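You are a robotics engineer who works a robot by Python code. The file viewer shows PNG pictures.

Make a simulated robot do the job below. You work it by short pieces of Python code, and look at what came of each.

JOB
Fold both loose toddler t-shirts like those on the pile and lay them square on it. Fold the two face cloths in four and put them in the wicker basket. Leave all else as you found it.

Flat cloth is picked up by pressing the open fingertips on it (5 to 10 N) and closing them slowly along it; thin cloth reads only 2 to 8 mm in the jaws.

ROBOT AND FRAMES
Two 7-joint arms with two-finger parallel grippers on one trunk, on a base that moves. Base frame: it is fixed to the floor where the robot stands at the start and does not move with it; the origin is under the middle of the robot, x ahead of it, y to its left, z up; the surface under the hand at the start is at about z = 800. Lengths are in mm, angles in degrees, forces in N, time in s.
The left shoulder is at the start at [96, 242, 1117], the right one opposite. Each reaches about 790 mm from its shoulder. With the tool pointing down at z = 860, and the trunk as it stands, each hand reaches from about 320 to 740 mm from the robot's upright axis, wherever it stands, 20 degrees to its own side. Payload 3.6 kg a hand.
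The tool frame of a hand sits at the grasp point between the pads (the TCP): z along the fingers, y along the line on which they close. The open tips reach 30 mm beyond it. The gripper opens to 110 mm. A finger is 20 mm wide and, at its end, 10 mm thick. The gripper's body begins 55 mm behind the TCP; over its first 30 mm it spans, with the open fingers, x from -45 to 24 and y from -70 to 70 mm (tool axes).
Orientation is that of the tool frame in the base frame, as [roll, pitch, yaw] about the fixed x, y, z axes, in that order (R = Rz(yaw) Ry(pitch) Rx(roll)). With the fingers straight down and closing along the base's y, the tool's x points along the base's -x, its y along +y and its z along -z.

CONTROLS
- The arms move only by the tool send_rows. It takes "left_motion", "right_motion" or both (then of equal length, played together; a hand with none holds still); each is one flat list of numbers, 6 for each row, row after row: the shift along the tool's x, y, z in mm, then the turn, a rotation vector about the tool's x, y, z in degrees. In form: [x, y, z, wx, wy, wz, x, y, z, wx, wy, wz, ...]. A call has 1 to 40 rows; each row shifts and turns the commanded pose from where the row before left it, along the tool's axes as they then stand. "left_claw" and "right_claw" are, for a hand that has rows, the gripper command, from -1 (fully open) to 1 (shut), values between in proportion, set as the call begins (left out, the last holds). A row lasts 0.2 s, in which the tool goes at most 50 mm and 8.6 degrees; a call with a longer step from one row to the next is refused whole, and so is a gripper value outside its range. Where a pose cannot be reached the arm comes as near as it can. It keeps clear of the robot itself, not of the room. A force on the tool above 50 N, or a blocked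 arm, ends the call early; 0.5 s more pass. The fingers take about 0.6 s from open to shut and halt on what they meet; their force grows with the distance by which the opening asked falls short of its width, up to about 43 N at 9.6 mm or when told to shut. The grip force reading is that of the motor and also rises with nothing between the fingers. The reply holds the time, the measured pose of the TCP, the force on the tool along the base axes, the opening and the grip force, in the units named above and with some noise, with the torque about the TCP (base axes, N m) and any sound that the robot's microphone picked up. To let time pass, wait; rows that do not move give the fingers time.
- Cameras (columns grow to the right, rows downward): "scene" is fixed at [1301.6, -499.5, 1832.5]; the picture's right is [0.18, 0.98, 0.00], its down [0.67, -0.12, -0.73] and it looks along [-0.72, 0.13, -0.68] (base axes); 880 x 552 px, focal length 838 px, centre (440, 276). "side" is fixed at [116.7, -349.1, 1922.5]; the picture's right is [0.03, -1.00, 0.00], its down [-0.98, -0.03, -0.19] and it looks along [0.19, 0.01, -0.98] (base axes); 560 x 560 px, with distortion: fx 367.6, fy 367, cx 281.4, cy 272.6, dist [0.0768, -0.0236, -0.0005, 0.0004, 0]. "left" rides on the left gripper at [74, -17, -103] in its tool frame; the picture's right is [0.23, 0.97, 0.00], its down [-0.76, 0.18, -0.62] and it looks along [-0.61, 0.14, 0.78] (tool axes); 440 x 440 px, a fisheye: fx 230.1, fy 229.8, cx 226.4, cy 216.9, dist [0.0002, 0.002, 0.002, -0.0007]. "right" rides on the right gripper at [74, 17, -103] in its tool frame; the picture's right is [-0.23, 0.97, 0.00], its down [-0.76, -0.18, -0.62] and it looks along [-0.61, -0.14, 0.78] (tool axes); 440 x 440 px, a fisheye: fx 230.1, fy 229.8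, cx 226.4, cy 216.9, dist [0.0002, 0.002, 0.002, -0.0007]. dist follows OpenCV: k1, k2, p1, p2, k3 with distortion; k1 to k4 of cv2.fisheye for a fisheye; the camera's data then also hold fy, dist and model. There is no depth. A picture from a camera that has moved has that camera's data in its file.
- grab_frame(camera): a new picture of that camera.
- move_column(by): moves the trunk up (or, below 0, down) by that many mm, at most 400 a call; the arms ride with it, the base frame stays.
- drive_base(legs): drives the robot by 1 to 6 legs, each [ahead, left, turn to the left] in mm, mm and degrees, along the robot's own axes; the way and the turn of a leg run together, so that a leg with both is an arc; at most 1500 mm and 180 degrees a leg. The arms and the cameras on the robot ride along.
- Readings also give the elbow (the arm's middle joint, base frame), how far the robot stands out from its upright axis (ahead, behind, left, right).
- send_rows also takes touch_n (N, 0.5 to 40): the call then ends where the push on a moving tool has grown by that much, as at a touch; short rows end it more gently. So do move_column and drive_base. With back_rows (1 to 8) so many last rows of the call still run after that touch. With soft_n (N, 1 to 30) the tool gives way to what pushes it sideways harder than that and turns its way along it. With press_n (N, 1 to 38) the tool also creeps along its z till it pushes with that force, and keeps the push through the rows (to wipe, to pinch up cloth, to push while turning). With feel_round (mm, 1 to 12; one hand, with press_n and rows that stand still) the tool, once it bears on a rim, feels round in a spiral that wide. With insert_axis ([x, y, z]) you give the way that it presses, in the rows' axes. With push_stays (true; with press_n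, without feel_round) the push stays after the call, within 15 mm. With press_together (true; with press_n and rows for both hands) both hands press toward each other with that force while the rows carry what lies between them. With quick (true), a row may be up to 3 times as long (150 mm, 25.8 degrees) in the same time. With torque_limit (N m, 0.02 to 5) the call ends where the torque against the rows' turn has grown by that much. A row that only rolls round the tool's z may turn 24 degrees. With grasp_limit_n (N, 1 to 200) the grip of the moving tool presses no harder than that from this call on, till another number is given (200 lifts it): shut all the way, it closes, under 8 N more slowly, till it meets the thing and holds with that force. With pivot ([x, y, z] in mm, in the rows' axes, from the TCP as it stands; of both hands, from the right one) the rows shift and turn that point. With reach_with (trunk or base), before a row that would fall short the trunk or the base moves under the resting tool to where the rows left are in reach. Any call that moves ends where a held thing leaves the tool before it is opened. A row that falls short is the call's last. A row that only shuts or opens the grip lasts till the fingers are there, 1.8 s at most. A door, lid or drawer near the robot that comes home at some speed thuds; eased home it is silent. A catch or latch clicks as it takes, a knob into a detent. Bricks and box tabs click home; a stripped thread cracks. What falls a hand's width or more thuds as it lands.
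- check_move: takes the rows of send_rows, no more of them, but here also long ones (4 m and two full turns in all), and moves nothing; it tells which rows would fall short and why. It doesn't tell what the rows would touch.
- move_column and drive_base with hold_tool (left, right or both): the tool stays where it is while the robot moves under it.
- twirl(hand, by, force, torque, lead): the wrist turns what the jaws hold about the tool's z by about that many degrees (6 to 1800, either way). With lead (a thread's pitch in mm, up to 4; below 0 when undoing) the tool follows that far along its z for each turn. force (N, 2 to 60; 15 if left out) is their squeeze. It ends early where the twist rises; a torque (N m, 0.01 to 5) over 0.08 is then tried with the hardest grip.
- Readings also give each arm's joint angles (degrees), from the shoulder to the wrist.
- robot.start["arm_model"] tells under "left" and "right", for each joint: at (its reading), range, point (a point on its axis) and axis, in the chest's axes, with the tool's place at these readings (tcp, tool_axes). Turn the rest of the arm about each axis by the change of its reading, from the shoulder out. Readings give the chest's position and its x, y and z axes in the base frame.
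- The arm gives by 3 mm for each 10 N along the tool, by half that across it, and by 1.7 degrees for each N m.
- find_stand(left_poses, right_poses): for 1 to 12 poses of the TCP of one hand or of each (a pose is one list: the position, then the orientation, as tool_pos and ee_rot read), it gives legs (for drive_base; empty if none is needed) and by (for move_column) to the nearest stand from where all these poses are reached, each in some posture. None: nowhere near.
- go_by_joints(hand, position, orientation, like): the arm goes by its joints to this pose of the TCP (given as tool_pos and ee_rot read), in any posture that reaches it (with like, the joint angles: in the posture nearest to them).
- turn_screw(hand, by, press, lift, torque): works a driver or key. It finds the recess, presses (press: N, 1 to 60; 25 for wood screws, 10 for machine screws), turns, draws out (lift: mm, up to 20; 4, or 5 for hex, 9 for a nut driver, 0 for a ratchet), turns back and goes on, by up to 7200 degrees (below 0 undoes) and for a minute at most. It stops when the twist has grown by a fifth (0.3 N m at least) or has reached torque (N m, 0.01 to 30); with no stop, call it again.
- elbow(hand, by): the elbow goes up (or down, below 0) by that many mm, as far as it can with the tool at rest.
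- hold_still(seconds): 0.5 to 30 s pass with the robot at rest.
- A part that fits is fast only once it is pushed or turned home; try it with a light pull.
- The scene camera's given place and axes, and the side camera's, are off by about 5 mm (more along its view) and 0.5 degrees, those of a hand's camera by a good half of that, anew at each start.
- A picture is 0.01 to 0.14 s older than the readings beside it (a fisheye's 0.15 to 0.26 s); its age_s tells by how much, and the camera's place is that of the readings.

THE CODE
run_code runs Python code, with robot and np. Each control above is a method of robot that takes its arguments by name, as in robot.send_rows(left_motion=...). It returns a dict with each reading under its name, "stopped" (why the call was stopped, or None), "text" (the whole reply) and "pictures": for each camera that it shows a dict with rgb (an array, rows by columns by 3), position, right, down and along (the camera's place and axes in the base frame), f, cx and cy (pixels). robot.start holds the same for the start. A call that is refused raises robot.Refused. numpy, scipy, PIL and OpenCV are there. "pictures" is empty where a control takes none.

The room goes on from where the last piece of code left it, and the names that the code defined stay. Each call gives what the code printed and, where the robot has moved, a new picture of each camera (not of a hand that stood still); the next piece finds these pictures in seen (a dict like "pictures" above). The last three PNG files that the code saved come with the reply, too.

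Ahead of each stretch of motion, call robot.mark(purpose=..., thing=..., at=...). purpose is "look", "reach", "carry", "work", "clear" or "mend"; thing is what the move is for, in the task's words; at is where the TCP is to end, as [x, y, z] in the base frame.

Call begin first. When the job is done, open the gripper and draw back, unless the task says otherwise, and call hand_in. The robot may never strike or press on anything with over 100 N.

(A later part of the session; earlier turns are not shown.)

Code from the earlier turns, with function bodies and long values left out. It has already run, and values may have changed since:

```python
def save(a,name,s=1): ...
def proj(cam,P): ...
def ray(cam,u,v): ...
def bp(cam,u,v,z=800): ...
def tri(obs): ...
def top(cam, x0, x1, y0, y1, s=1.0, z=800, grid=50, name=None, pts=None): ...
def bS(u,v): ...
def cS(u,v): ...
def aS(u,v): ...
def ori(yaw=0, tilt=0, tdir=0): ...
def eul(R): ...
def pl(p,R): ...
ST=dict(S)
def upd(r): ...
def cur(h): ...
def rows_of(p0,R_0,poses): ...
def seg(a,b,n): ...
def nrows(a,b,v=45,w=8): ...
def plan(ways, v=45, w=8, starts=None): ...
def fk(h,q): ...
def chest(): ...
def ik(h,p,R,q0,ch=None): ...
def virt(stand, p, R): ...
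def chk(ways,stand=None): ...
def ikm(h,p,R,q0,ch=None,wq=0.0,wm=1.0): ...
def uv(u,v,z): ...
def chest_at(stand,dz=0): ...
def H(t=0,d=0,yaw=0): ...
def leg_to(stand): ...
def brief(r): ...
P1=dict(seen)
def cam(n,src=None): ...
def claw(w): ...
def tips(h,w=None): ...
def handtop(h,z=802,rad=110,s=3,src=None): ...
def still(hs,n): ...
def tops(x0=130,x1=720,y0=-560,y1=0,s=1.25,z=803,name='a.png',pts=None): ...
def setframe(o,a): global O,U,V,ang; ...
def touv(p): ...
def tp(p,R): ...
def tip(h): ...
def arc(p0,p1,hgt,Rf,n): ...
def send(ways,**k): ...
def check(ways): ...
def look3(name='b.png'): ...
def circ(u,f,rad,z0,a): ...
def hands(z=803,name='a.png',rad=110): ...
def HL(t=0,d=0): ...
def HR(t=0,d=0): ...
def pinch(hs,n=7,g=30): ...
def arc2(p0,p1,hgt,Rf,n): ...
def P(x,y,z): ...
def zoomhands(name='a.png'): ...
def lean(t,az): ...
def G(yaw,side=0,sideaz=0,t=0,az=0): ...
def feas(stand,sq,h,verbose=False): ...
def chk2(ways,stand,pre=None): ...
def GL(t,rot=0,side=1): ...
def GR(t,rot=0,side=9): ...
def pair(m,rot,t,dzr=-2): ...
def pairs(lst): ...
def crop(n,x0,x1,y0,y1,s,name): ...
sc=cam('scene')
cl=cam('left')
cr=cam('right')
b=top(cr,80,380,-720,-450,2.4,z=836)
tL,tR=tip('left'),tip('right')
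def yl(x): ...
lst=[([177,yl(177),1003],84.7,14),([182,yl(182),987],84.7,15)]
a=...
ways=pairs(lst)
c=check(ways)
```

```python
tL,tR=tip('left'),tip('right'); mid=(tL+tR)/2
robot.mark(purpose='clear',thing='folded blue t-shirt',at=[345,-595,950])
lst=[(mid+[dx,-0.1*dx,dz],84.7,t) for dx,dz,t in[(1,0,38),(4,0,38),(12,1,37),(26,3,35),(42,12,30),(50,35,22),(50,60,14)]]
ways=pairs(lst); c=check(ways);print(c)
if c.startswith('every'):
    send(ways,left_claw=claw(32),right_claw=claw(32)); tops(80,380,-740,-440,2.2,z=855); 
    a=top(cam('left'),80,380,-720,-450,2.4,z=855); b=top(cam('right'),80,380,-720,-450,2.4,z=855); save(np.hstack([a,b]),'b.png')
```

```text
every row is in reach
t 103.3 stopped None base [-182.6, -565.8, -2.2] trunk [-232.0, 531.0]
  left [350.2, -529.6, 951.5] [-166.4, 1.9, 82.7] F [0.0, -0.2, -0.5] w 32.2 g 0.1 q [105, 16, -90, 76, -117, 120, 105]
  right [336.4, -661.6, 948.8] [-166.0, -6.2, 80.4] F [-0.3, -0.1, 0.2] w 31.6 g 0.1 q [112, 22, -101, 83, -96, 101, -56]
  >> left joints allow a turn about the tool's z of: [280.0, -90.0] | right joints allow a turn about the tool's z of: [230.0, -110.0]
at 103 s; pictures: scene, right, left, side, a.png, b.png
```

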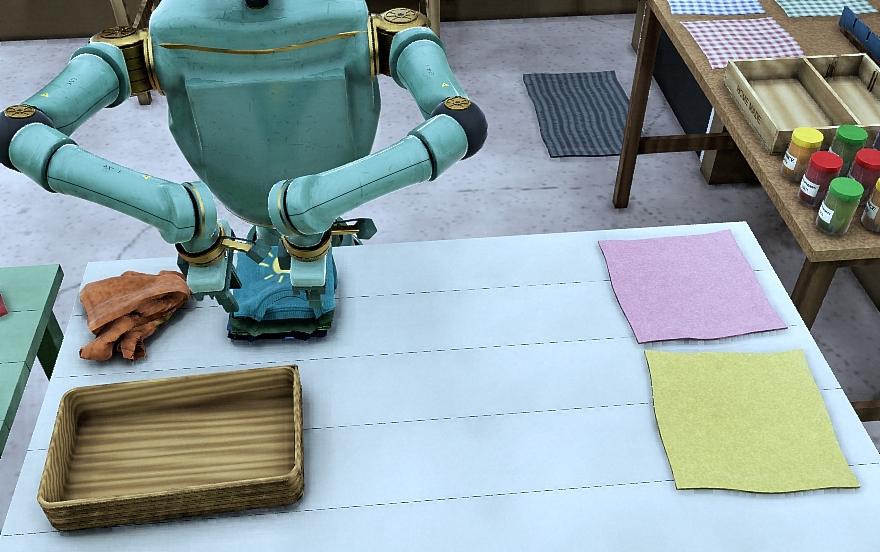

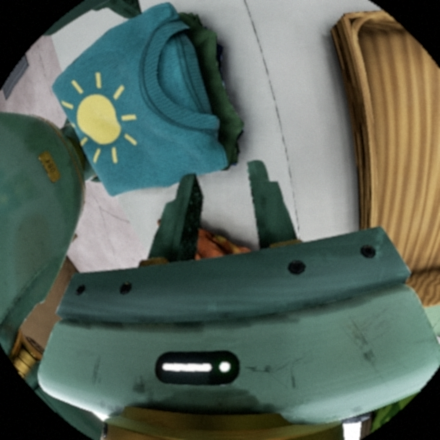

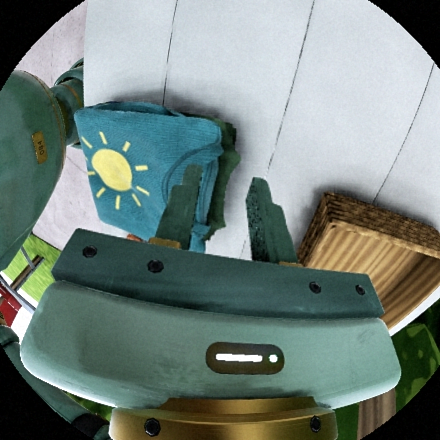

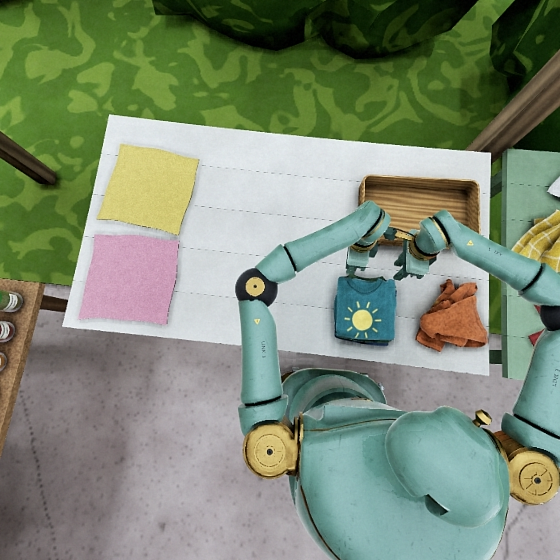

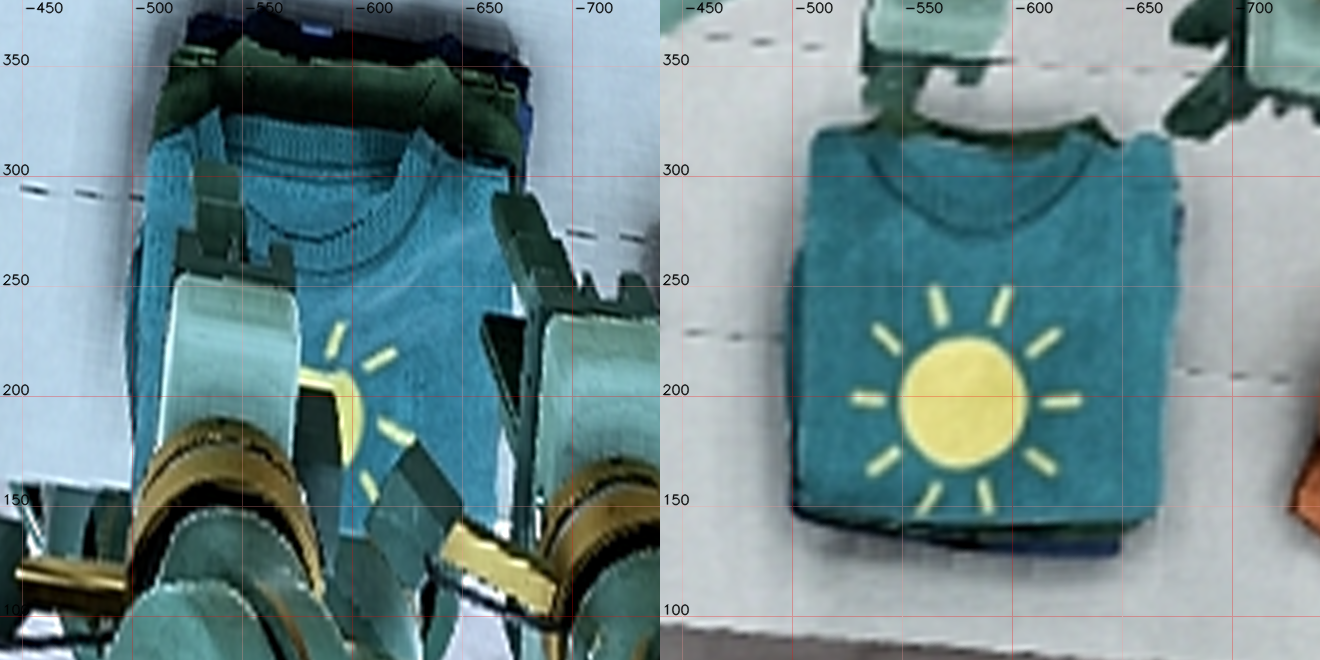

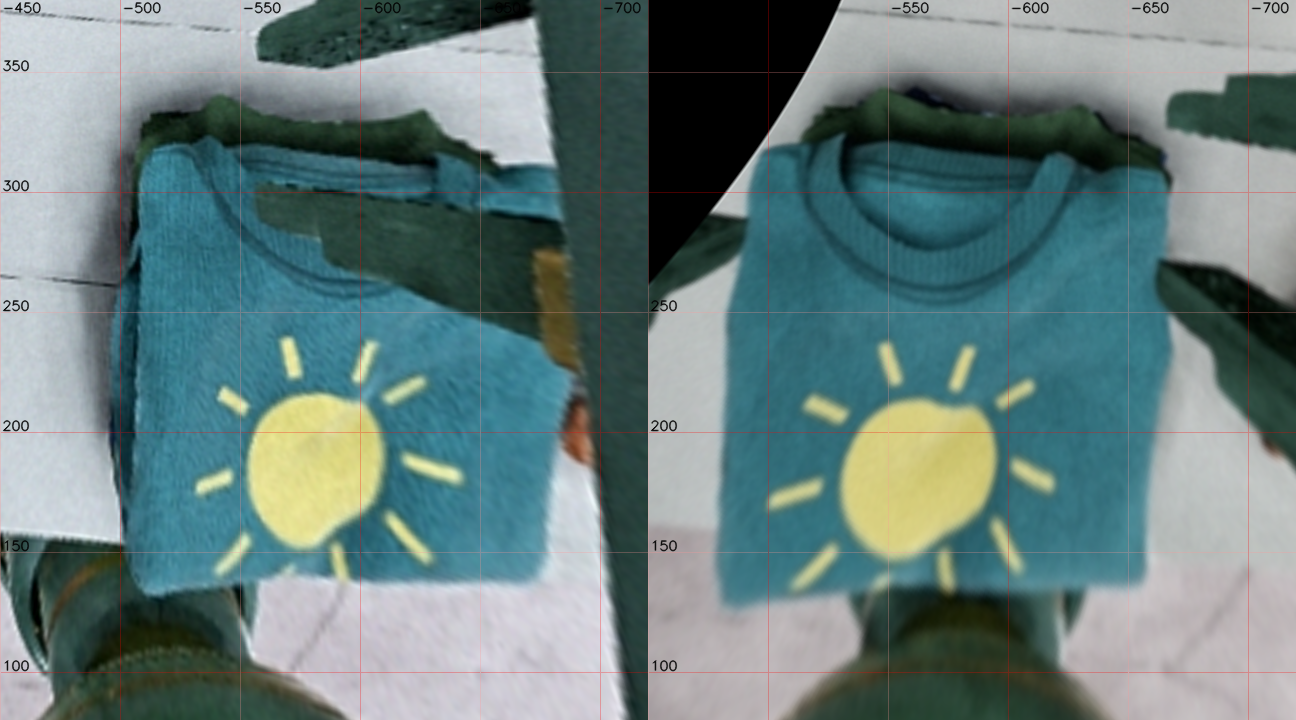

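```python
def avg(n,k=6):
    cs=[cam(n) for i in range(k)]; c=dict(cs[0]); c['rgb']=np.mean([x['rgb'].astype(float) for x in cs],0).round().astype(np.uint8); return c
def enh(a,g=0.8):
    a=(np.asarray(a)/255.)**g; return (a*255).astype(np.uint8)
sc=avg('scene');sd=avg('side')
save(enh(sc['rgb'][258:370,68:208]),'a.png',9)
save(enh(sd['rgb'][270:360,408:498]),'b.png',10)
save(enh(P1['right']['rgb'][85:255,50:210]),'c.png',6)
```

```text
at 103 s; pictures: a.png, b.png, c.png
```

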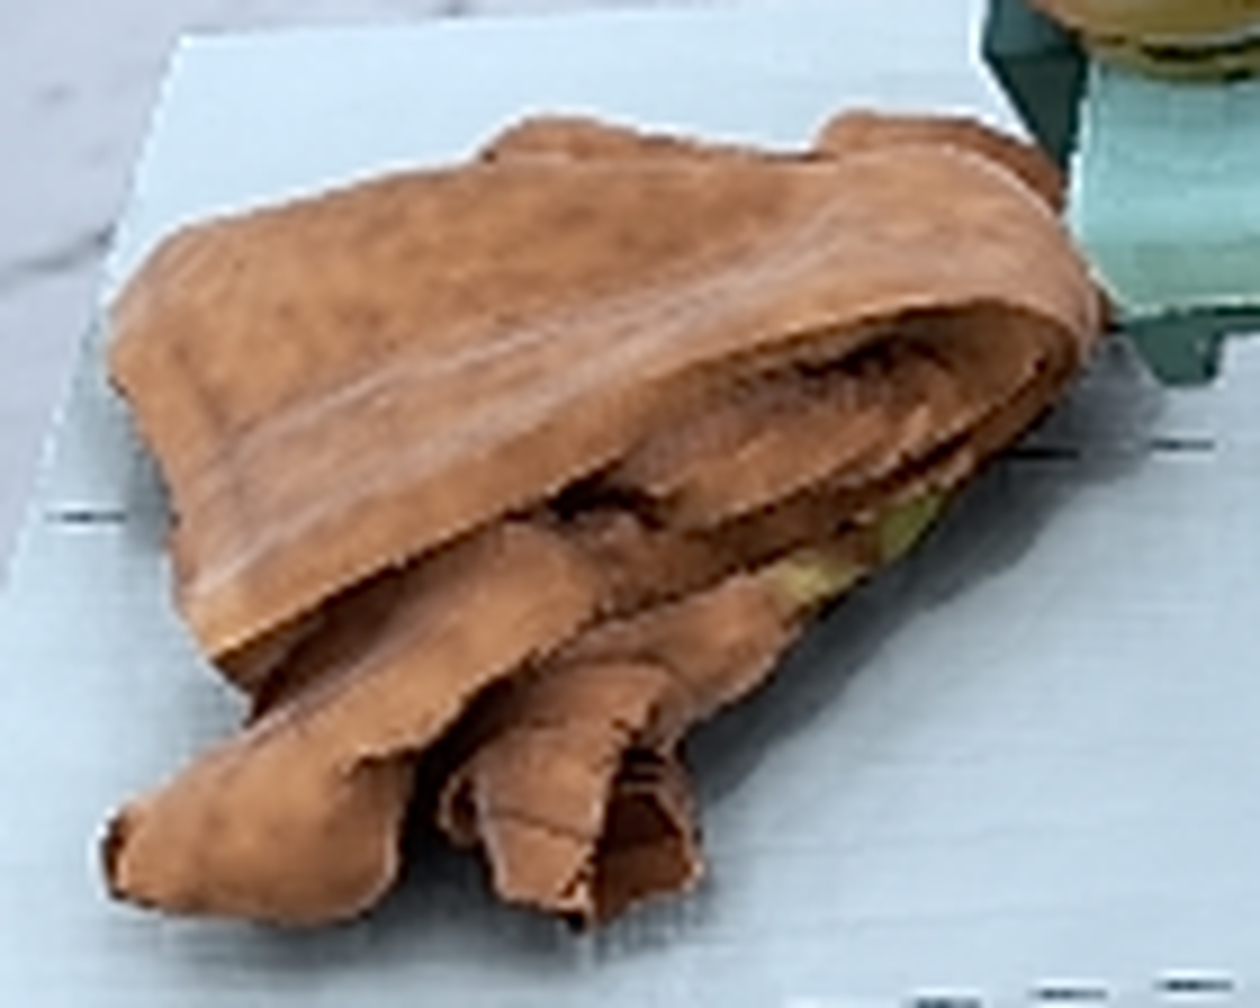

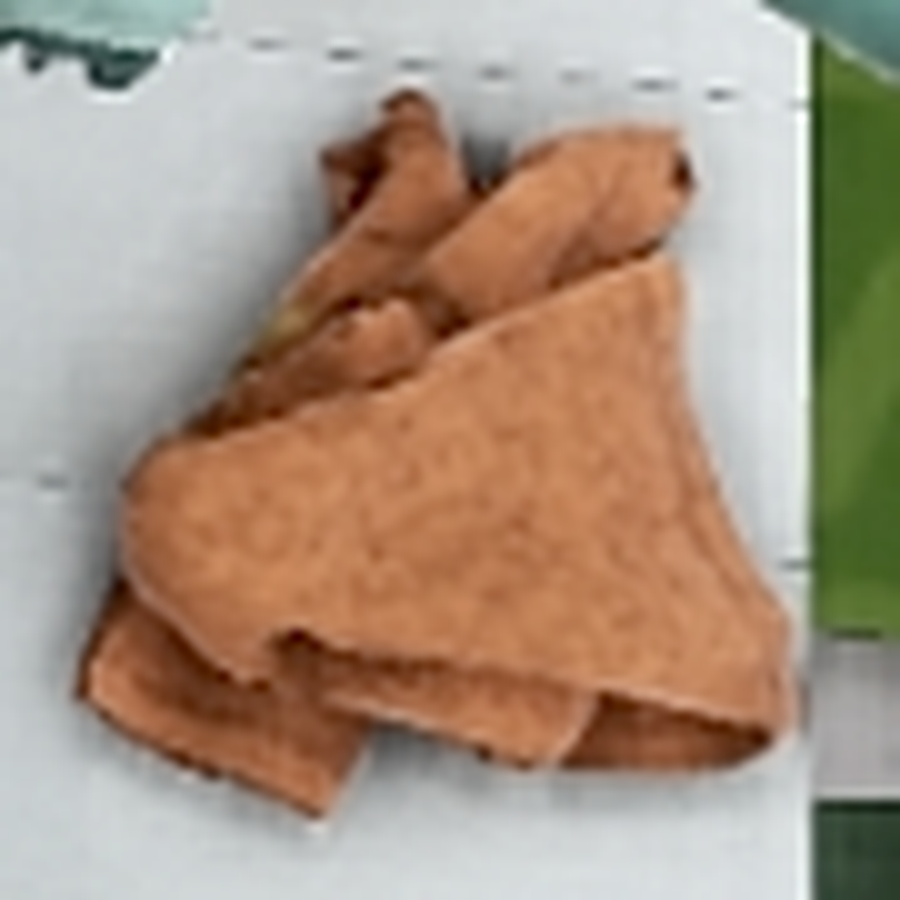

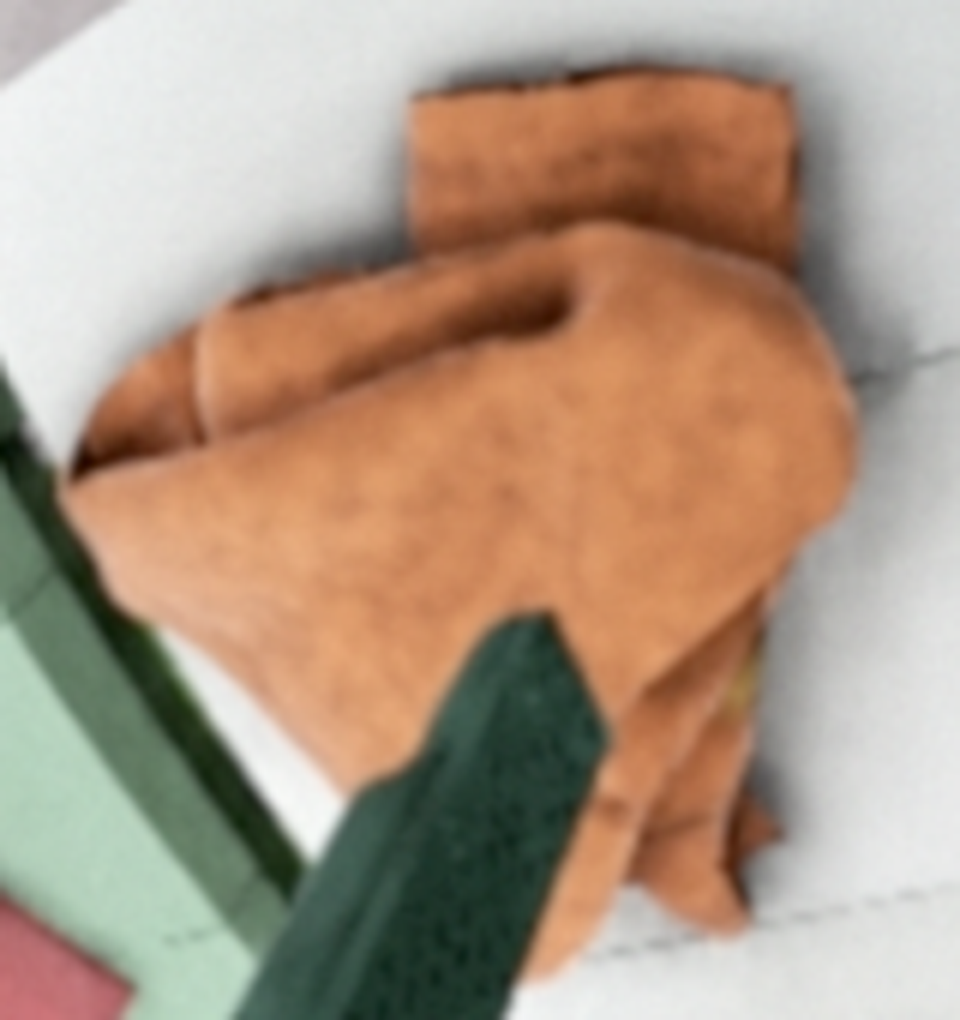

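```python
def A(u,v): return (68+(u+.5)/9-.5,258+(v+.5)/9-.5)
def B(u,v): return (408+(u+.5)/10-.5,270+(v+.5)/10-.5)
for n,p,q in [('hem corner',(215,662),(668,252)),('lobe',(108,855),(688,175)),('cuff top',(578,918),(405,95)),('cuff low',(698,878),(325,155)),('near right',(115,335),(785,650)),('left top',(1085,330),(135,480)),('edge mid',(620,450),(400,378)),('near cuff',(845,115),(318,815))]:
    print(n,tri([(sc,*A(*p)),(sd,*B(*q))]))
```

```text
hem corner (array([ 282.49645993, -902.27685277,  841.79598179]), [2.0, 2.0])
lobe (array([ 308.81310079, -921.50941025,  821.89366001]), [0.5, 0.5])
cuff top (array([ 331.62614658, -841.67656686,  815.17129475]), [2.8, 2.8])
cuff low (array([ 314.52727059, -823.69479633,  803.13318572]), [1.6, 1.6])
near right (array([ 170.35832923, -938.07278042,  822.61019417]), [0.6, 0.6])
left top (array([ 211.28569066, -752.85175686,  831.59326472]), [1.1, 1.1])
edge mid (array([ 242.61373389, -829.69067956,  842.26787193]), [2.9, 2.9])
near cuff (array([ 117.86909848, -807.66806391,  811.99609201]), [1.2, 1.2])
at 103 s; pictures: none, as the robot has not moved
```

```python
robot.mark(purpose='reach',thing='orange t-shirt, hem corner',at=[266,-894,862])
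kw=plan({'right':[tp([315,-780,935],ori(-152)),tp([268,-894,885],ori(-207))]},w=8.5)
c=robot.check_move(**kw)['text'];print(c)
if c.startswith('every'):
    brief(robot.send_rows(**kw,right_claw=claw(56)))
    cr=avg('right',4); save(enh(cr['rgb'][20:290,30:410]),'a.png',3.4)
    save(top(cr,150,370,-1000,-780,4,z=842,pts=tips('right')),'b.png')
```

```text
every row is in reach
t 106.5 stopped None base [-182.6, -565.8, -2.2] trunk [-232.0, 531.0]
  left [350.0, -529.6, 950.7] [-166.1, 1.9, 82.7] F [0.4, -0.1, 0.0] w 32.2 g 0.0 q [105, 15, -90, 75, -117, 121, 104]
  right [268.9, -893.9, 915.4] [179.6, 0.1, -27.0] F [-0.2, 0.2, 0.4] w 55.8 g 0.0 q [112, 64, -103, 115, -120, 102, 44]
  >> right joints allow a turn about the tool's z of: [130.0, -220.0]
at 106 s; pictures: scene, right, side, a.png, b.png
```

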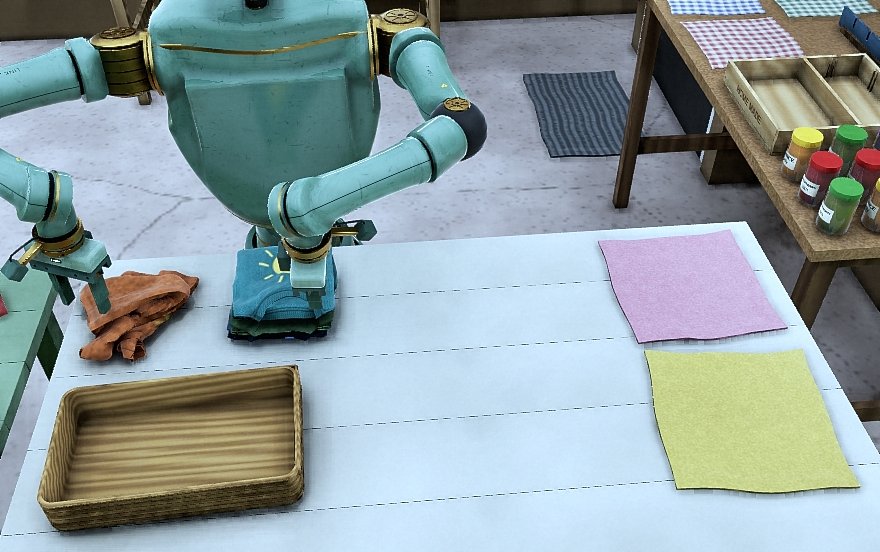

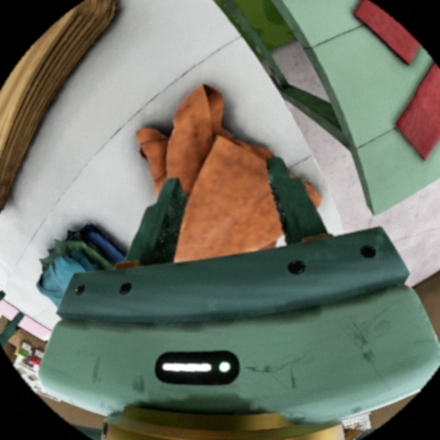

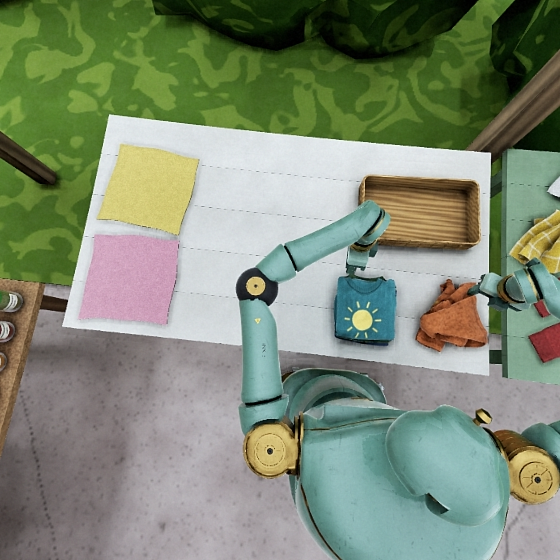

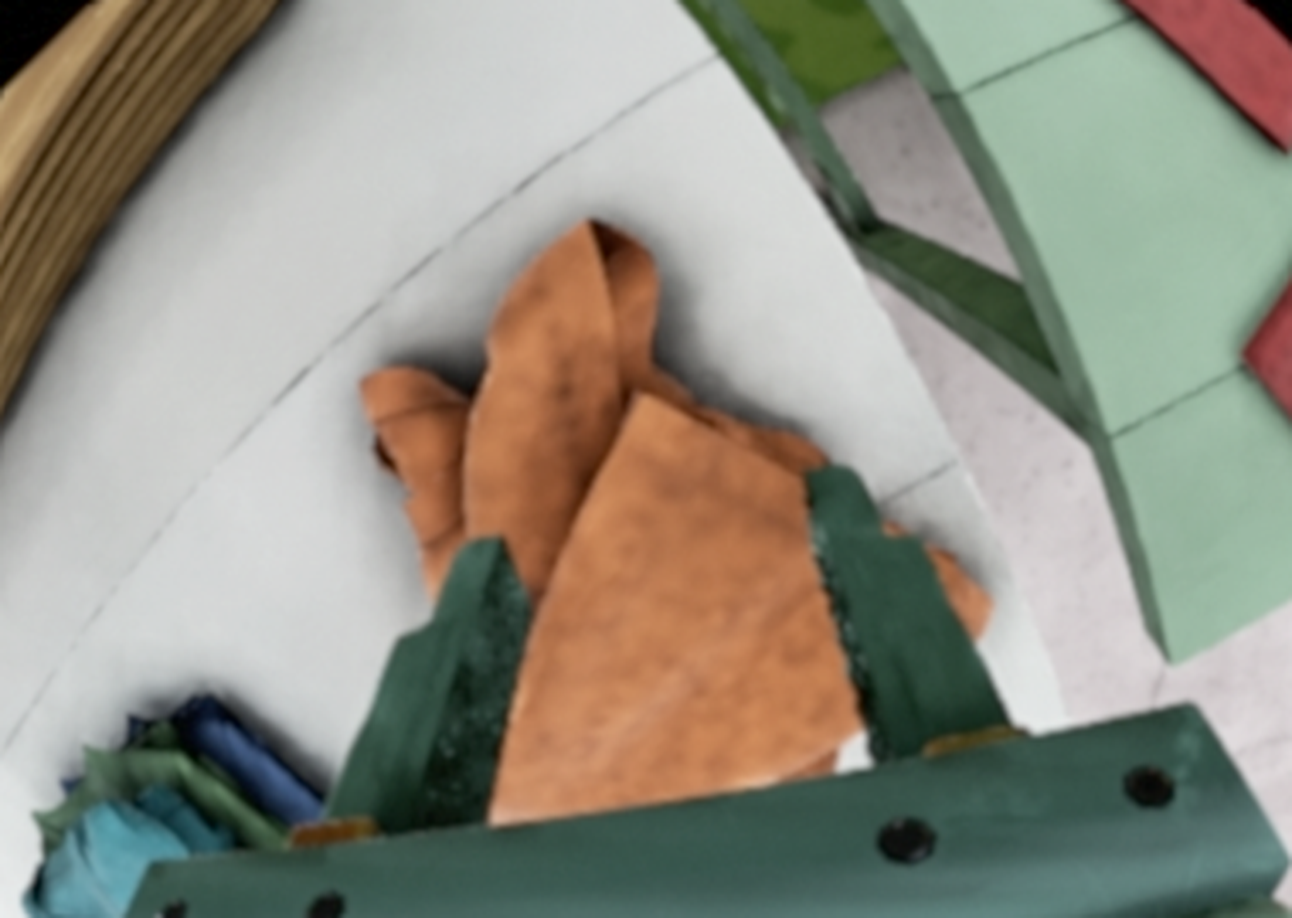

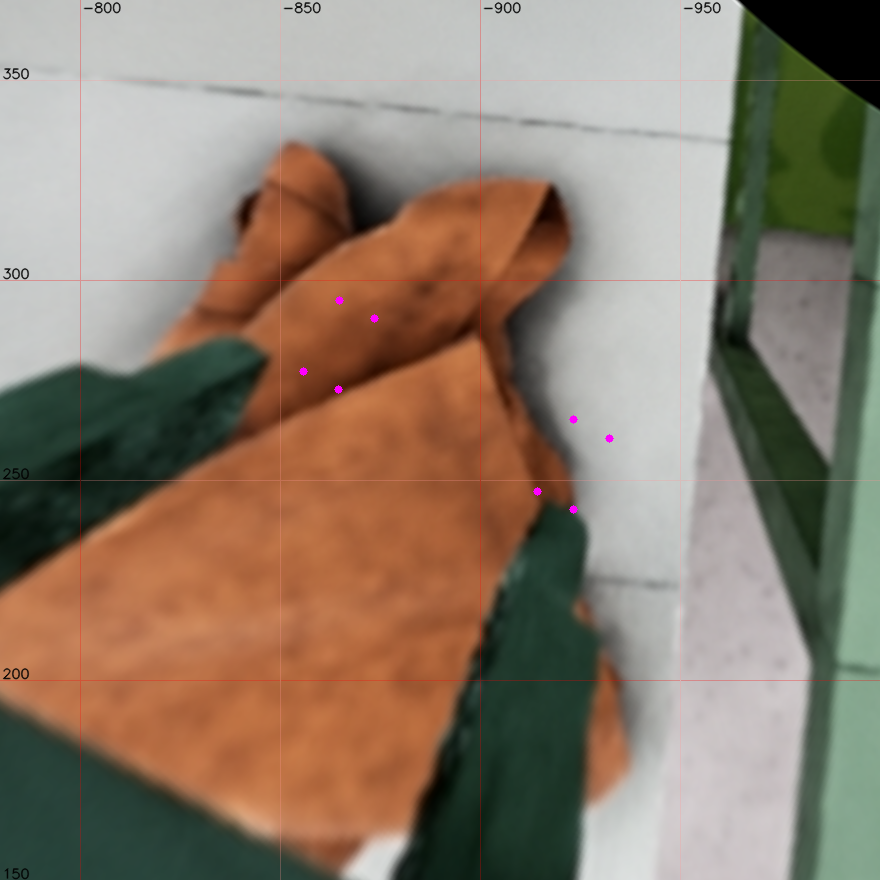

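```python
cr=cam('right'); print(tri([(sc,*A(215,662)),(sd,*B(668,252)),(cr,30+640.5/3.4-.5,20+392.5/3.4-.5)]))
kw=plan({'right':[tp([270,-891,850],ori(-207)),tp([269,-891,832],ori(-207))]},v=[30,15])
brief(robot.send_rows(**kw))
save(enh(cam('right')['rgb'][60:260,120:320]),'b.png',4)
brief(robot.send_rows(**still(['right'],4),right_claw=1,grasp_limit_n=35))
save(enh(cam('right')['rgb'][60:260,120:320]),'a.png',4)
```

```text
(array([ 284.34928548, -900.83341939,  843.49478654]), [1.3, 3.4, 2.4])
t 107.7 stopped None base [-182.6, -565.8, -2.2] trunk [-232.0, 531.0]
  left [349.9, -529.7, 950.8] [-166.1, 1.9, 82.7] F [0.1, -0.3, -0.4] w 32.2 g 0.0 q [105, 15, -90, 75, -117, 121, 104]
  right [268.6, -891.4, 862.4] [-179.9, -0.2, -26.9] F [-0.3, 0.4, 0.2] w 55.8 g 0.2 q [105, 63, -105, 114, -122, 93, 49]
  >> right joints allow a turn about the tool's z of: [130.0, -230.0]
t 110.3 stopped None base [-182.6, -565.8, -2.2] trunk [-232.0, 531.0]
  left [349.9, -529.7, 950.8] [-166.1, 1.9, 82.7] F [0.2, -0.3, -0.4] w 32.2 g 0.0 q [105, 15, -90, 75, -117, 121, 104]
  right [269.4, -891.9, 862.5] [-179.9, 0.0, -26.9] F [-0.1, 0.5, 0.4] w 3.4 g 42.6 q [105, 63, -105, 114, -122, 93, 48]
  >> right joints allow a turn about the tool's z of: [130.0, -230.0]
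at 110 s; pictures: scene, right, side, b.png, a.png
```

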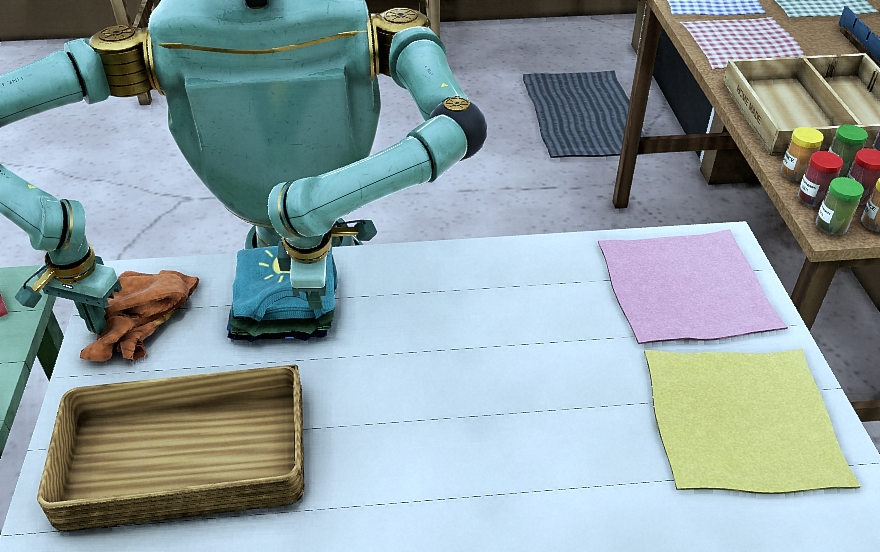

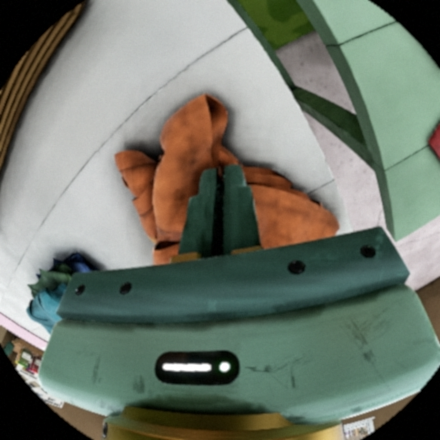

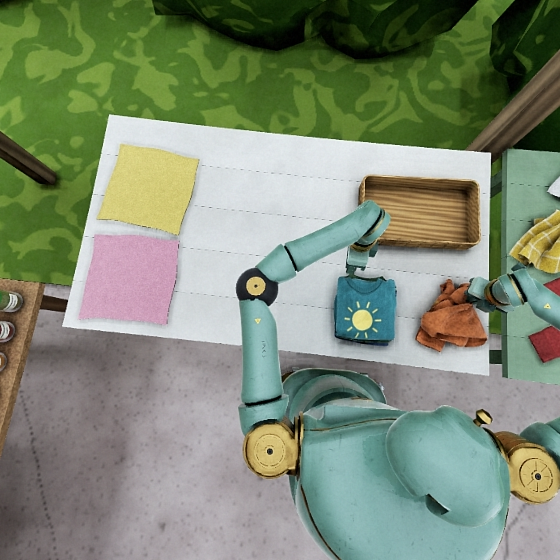

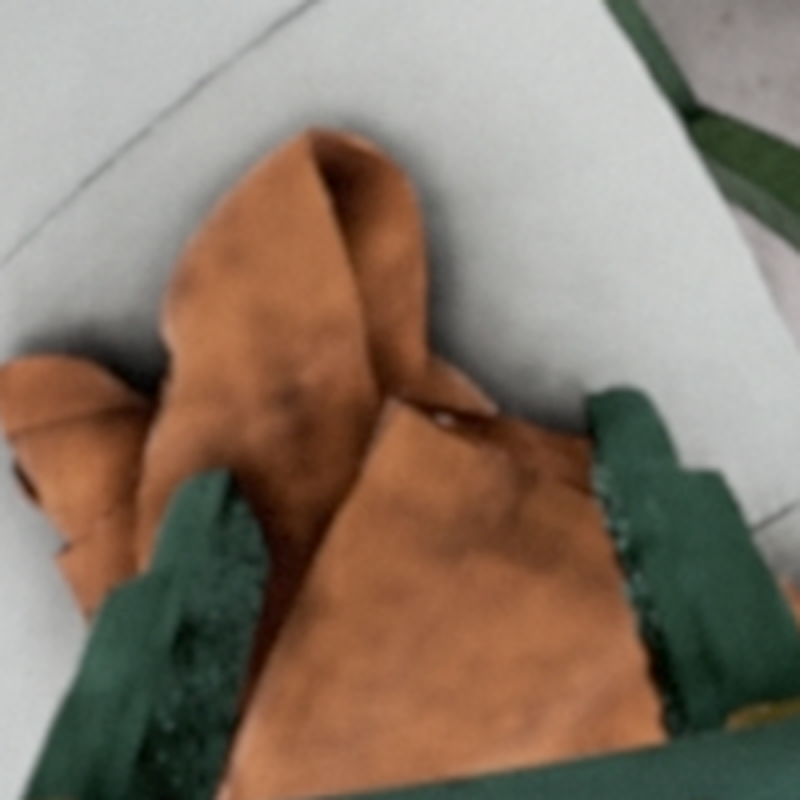

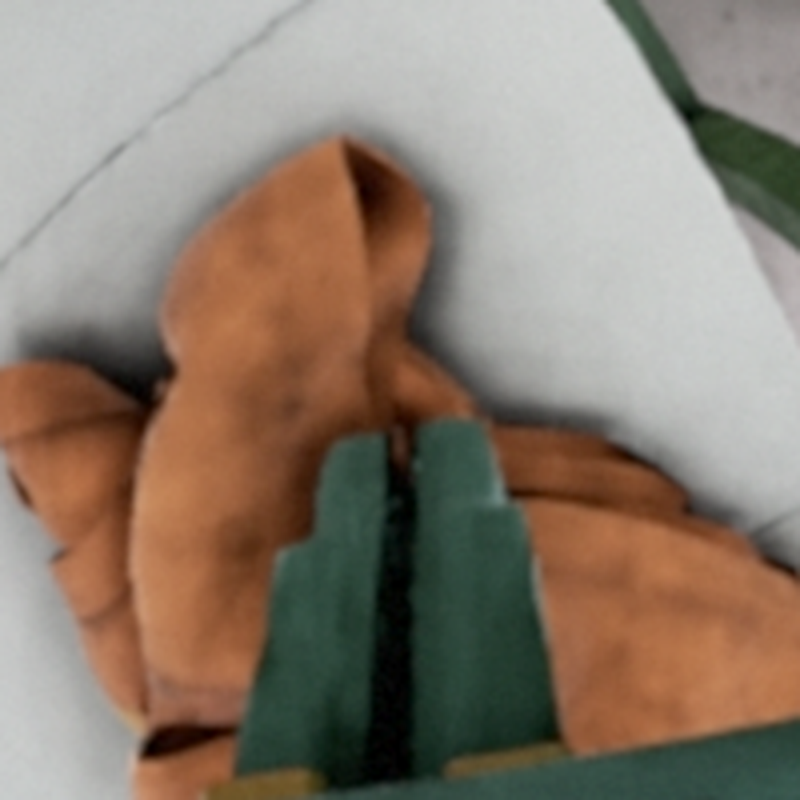

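```python
robot.mark(purpose='carry',thing='orange t-shirt',at=[240,-830,1400])
kw=plan({'right':[tp([255,-870,900],ori(-207)),tp([240,-835,1080],ori(-195))]},v=40)
c=robot.check_move(**kw)['text'];print(c)
if c.startswith('every'):
    brief(robot.send_rows(**kw)); crop('scene',0,260,130,380,4,'a.png'); crop('side',390,530,250,380,7,'b.png')
```

```text
every row is in reach
t 112.3 stopped None base [-182.6, -565.8, -2.2] trunk [-232.0, 531.0]
  left [350.0, -530.3, 950.5] [-166.0, 1.9, 82.7] F [0.0, -0.3, -0.2] w 32.2 g 0.1 q [105, 15, -90, 75, -117, 121, 104]
  right [239.1, -834.7, 1110.1] [180.0, -0.2, -15.0] F [-0.5, 0.5, -0.4] w 3.4 g 43.1 q [137, 54, -97, 113, -108, 127, 28]
  >> right joints allow a turn about the tool's z of: [160.0, -200.0]
at 113 s; pictures: scene, right, side, a.png, b.png
```

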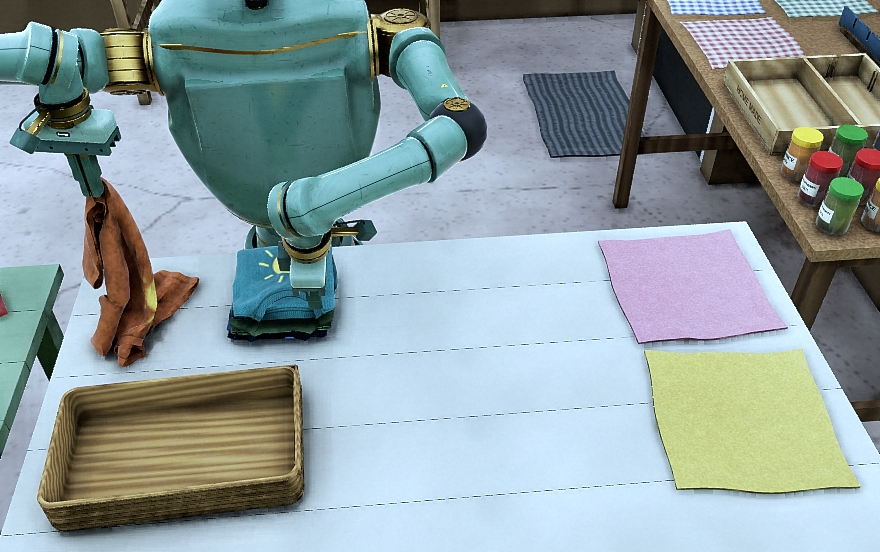

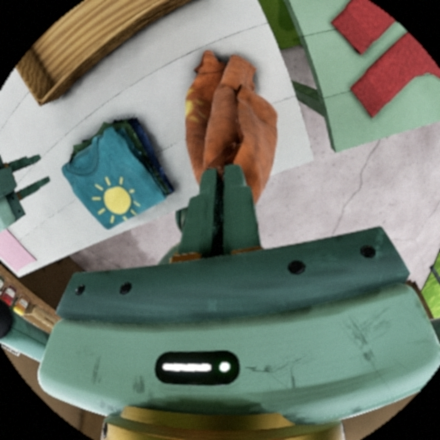

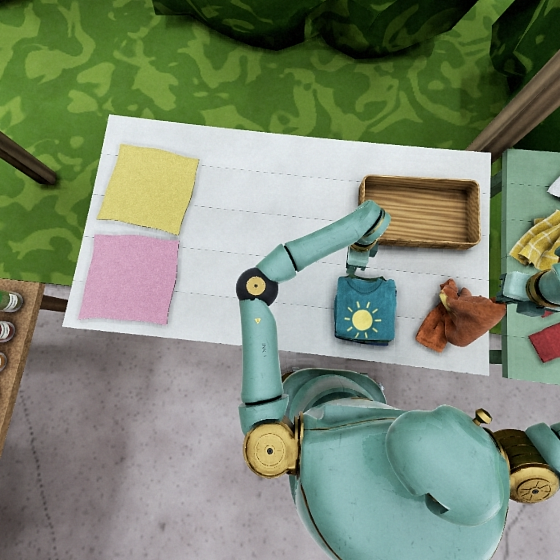

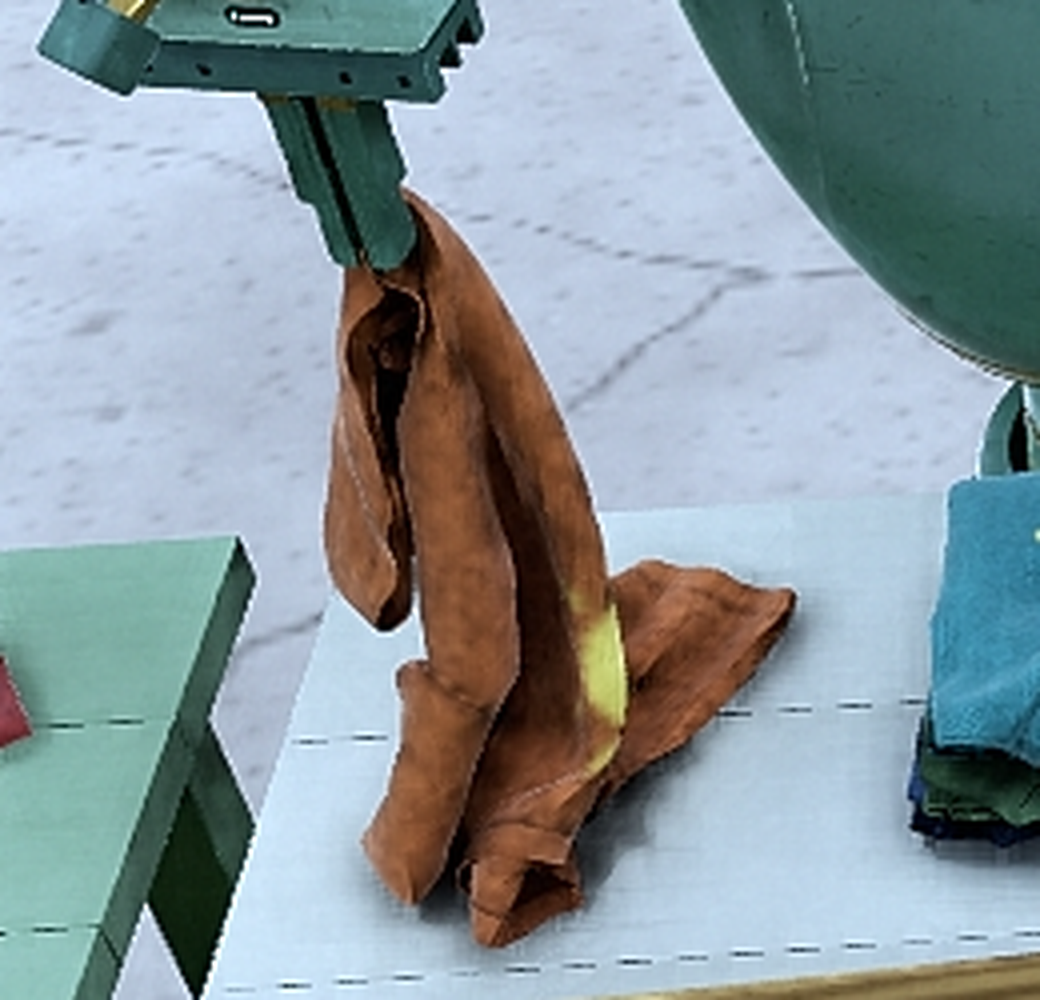

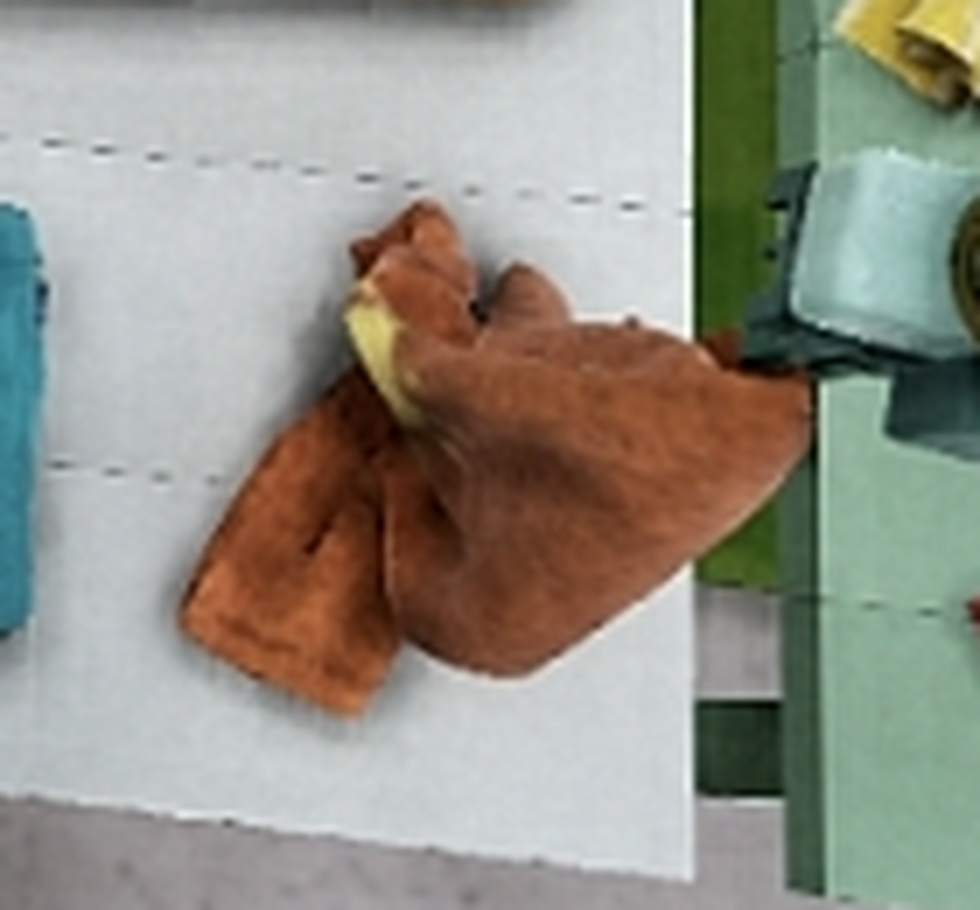

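```python
brief(robot.move_column(by=330)); print(ST['chest position'],ST['chest axes'])
crop('scene',0,260,0,380,3,'a.png'); save(enh(cam('left')['rgb']),'b.png',2.2)
```

```text
t 117.9 stopped None base [-182.6, -565.8, -2.2] trunk [-562.0, 201.0]
  left [350.5, -530.4, 1279.6] [-166.2, 1.9, 82.6] F [-0.1, -0.3, -0.5] w 32.2 g 0.0 q [98, 2, -105, 44, -104, 117, 85]
  right [239.9, -834.4, 1438.8] [180.0, -0.2, -15.0] F [-0.4, 0.3, 0.1] w 3.4 g 43.0 q [121, 47, -99, 97, -112, 126, 19]
[-175.1, -569.6, 1448.3] [[0.9992, -0.0376, -0.0132], [0.0376, 0.9993, 0.0002], [0.0131, -0.0007, 0.9999]]
at 118 s; pictures: scene, right, left, side, a.png, b.png
```

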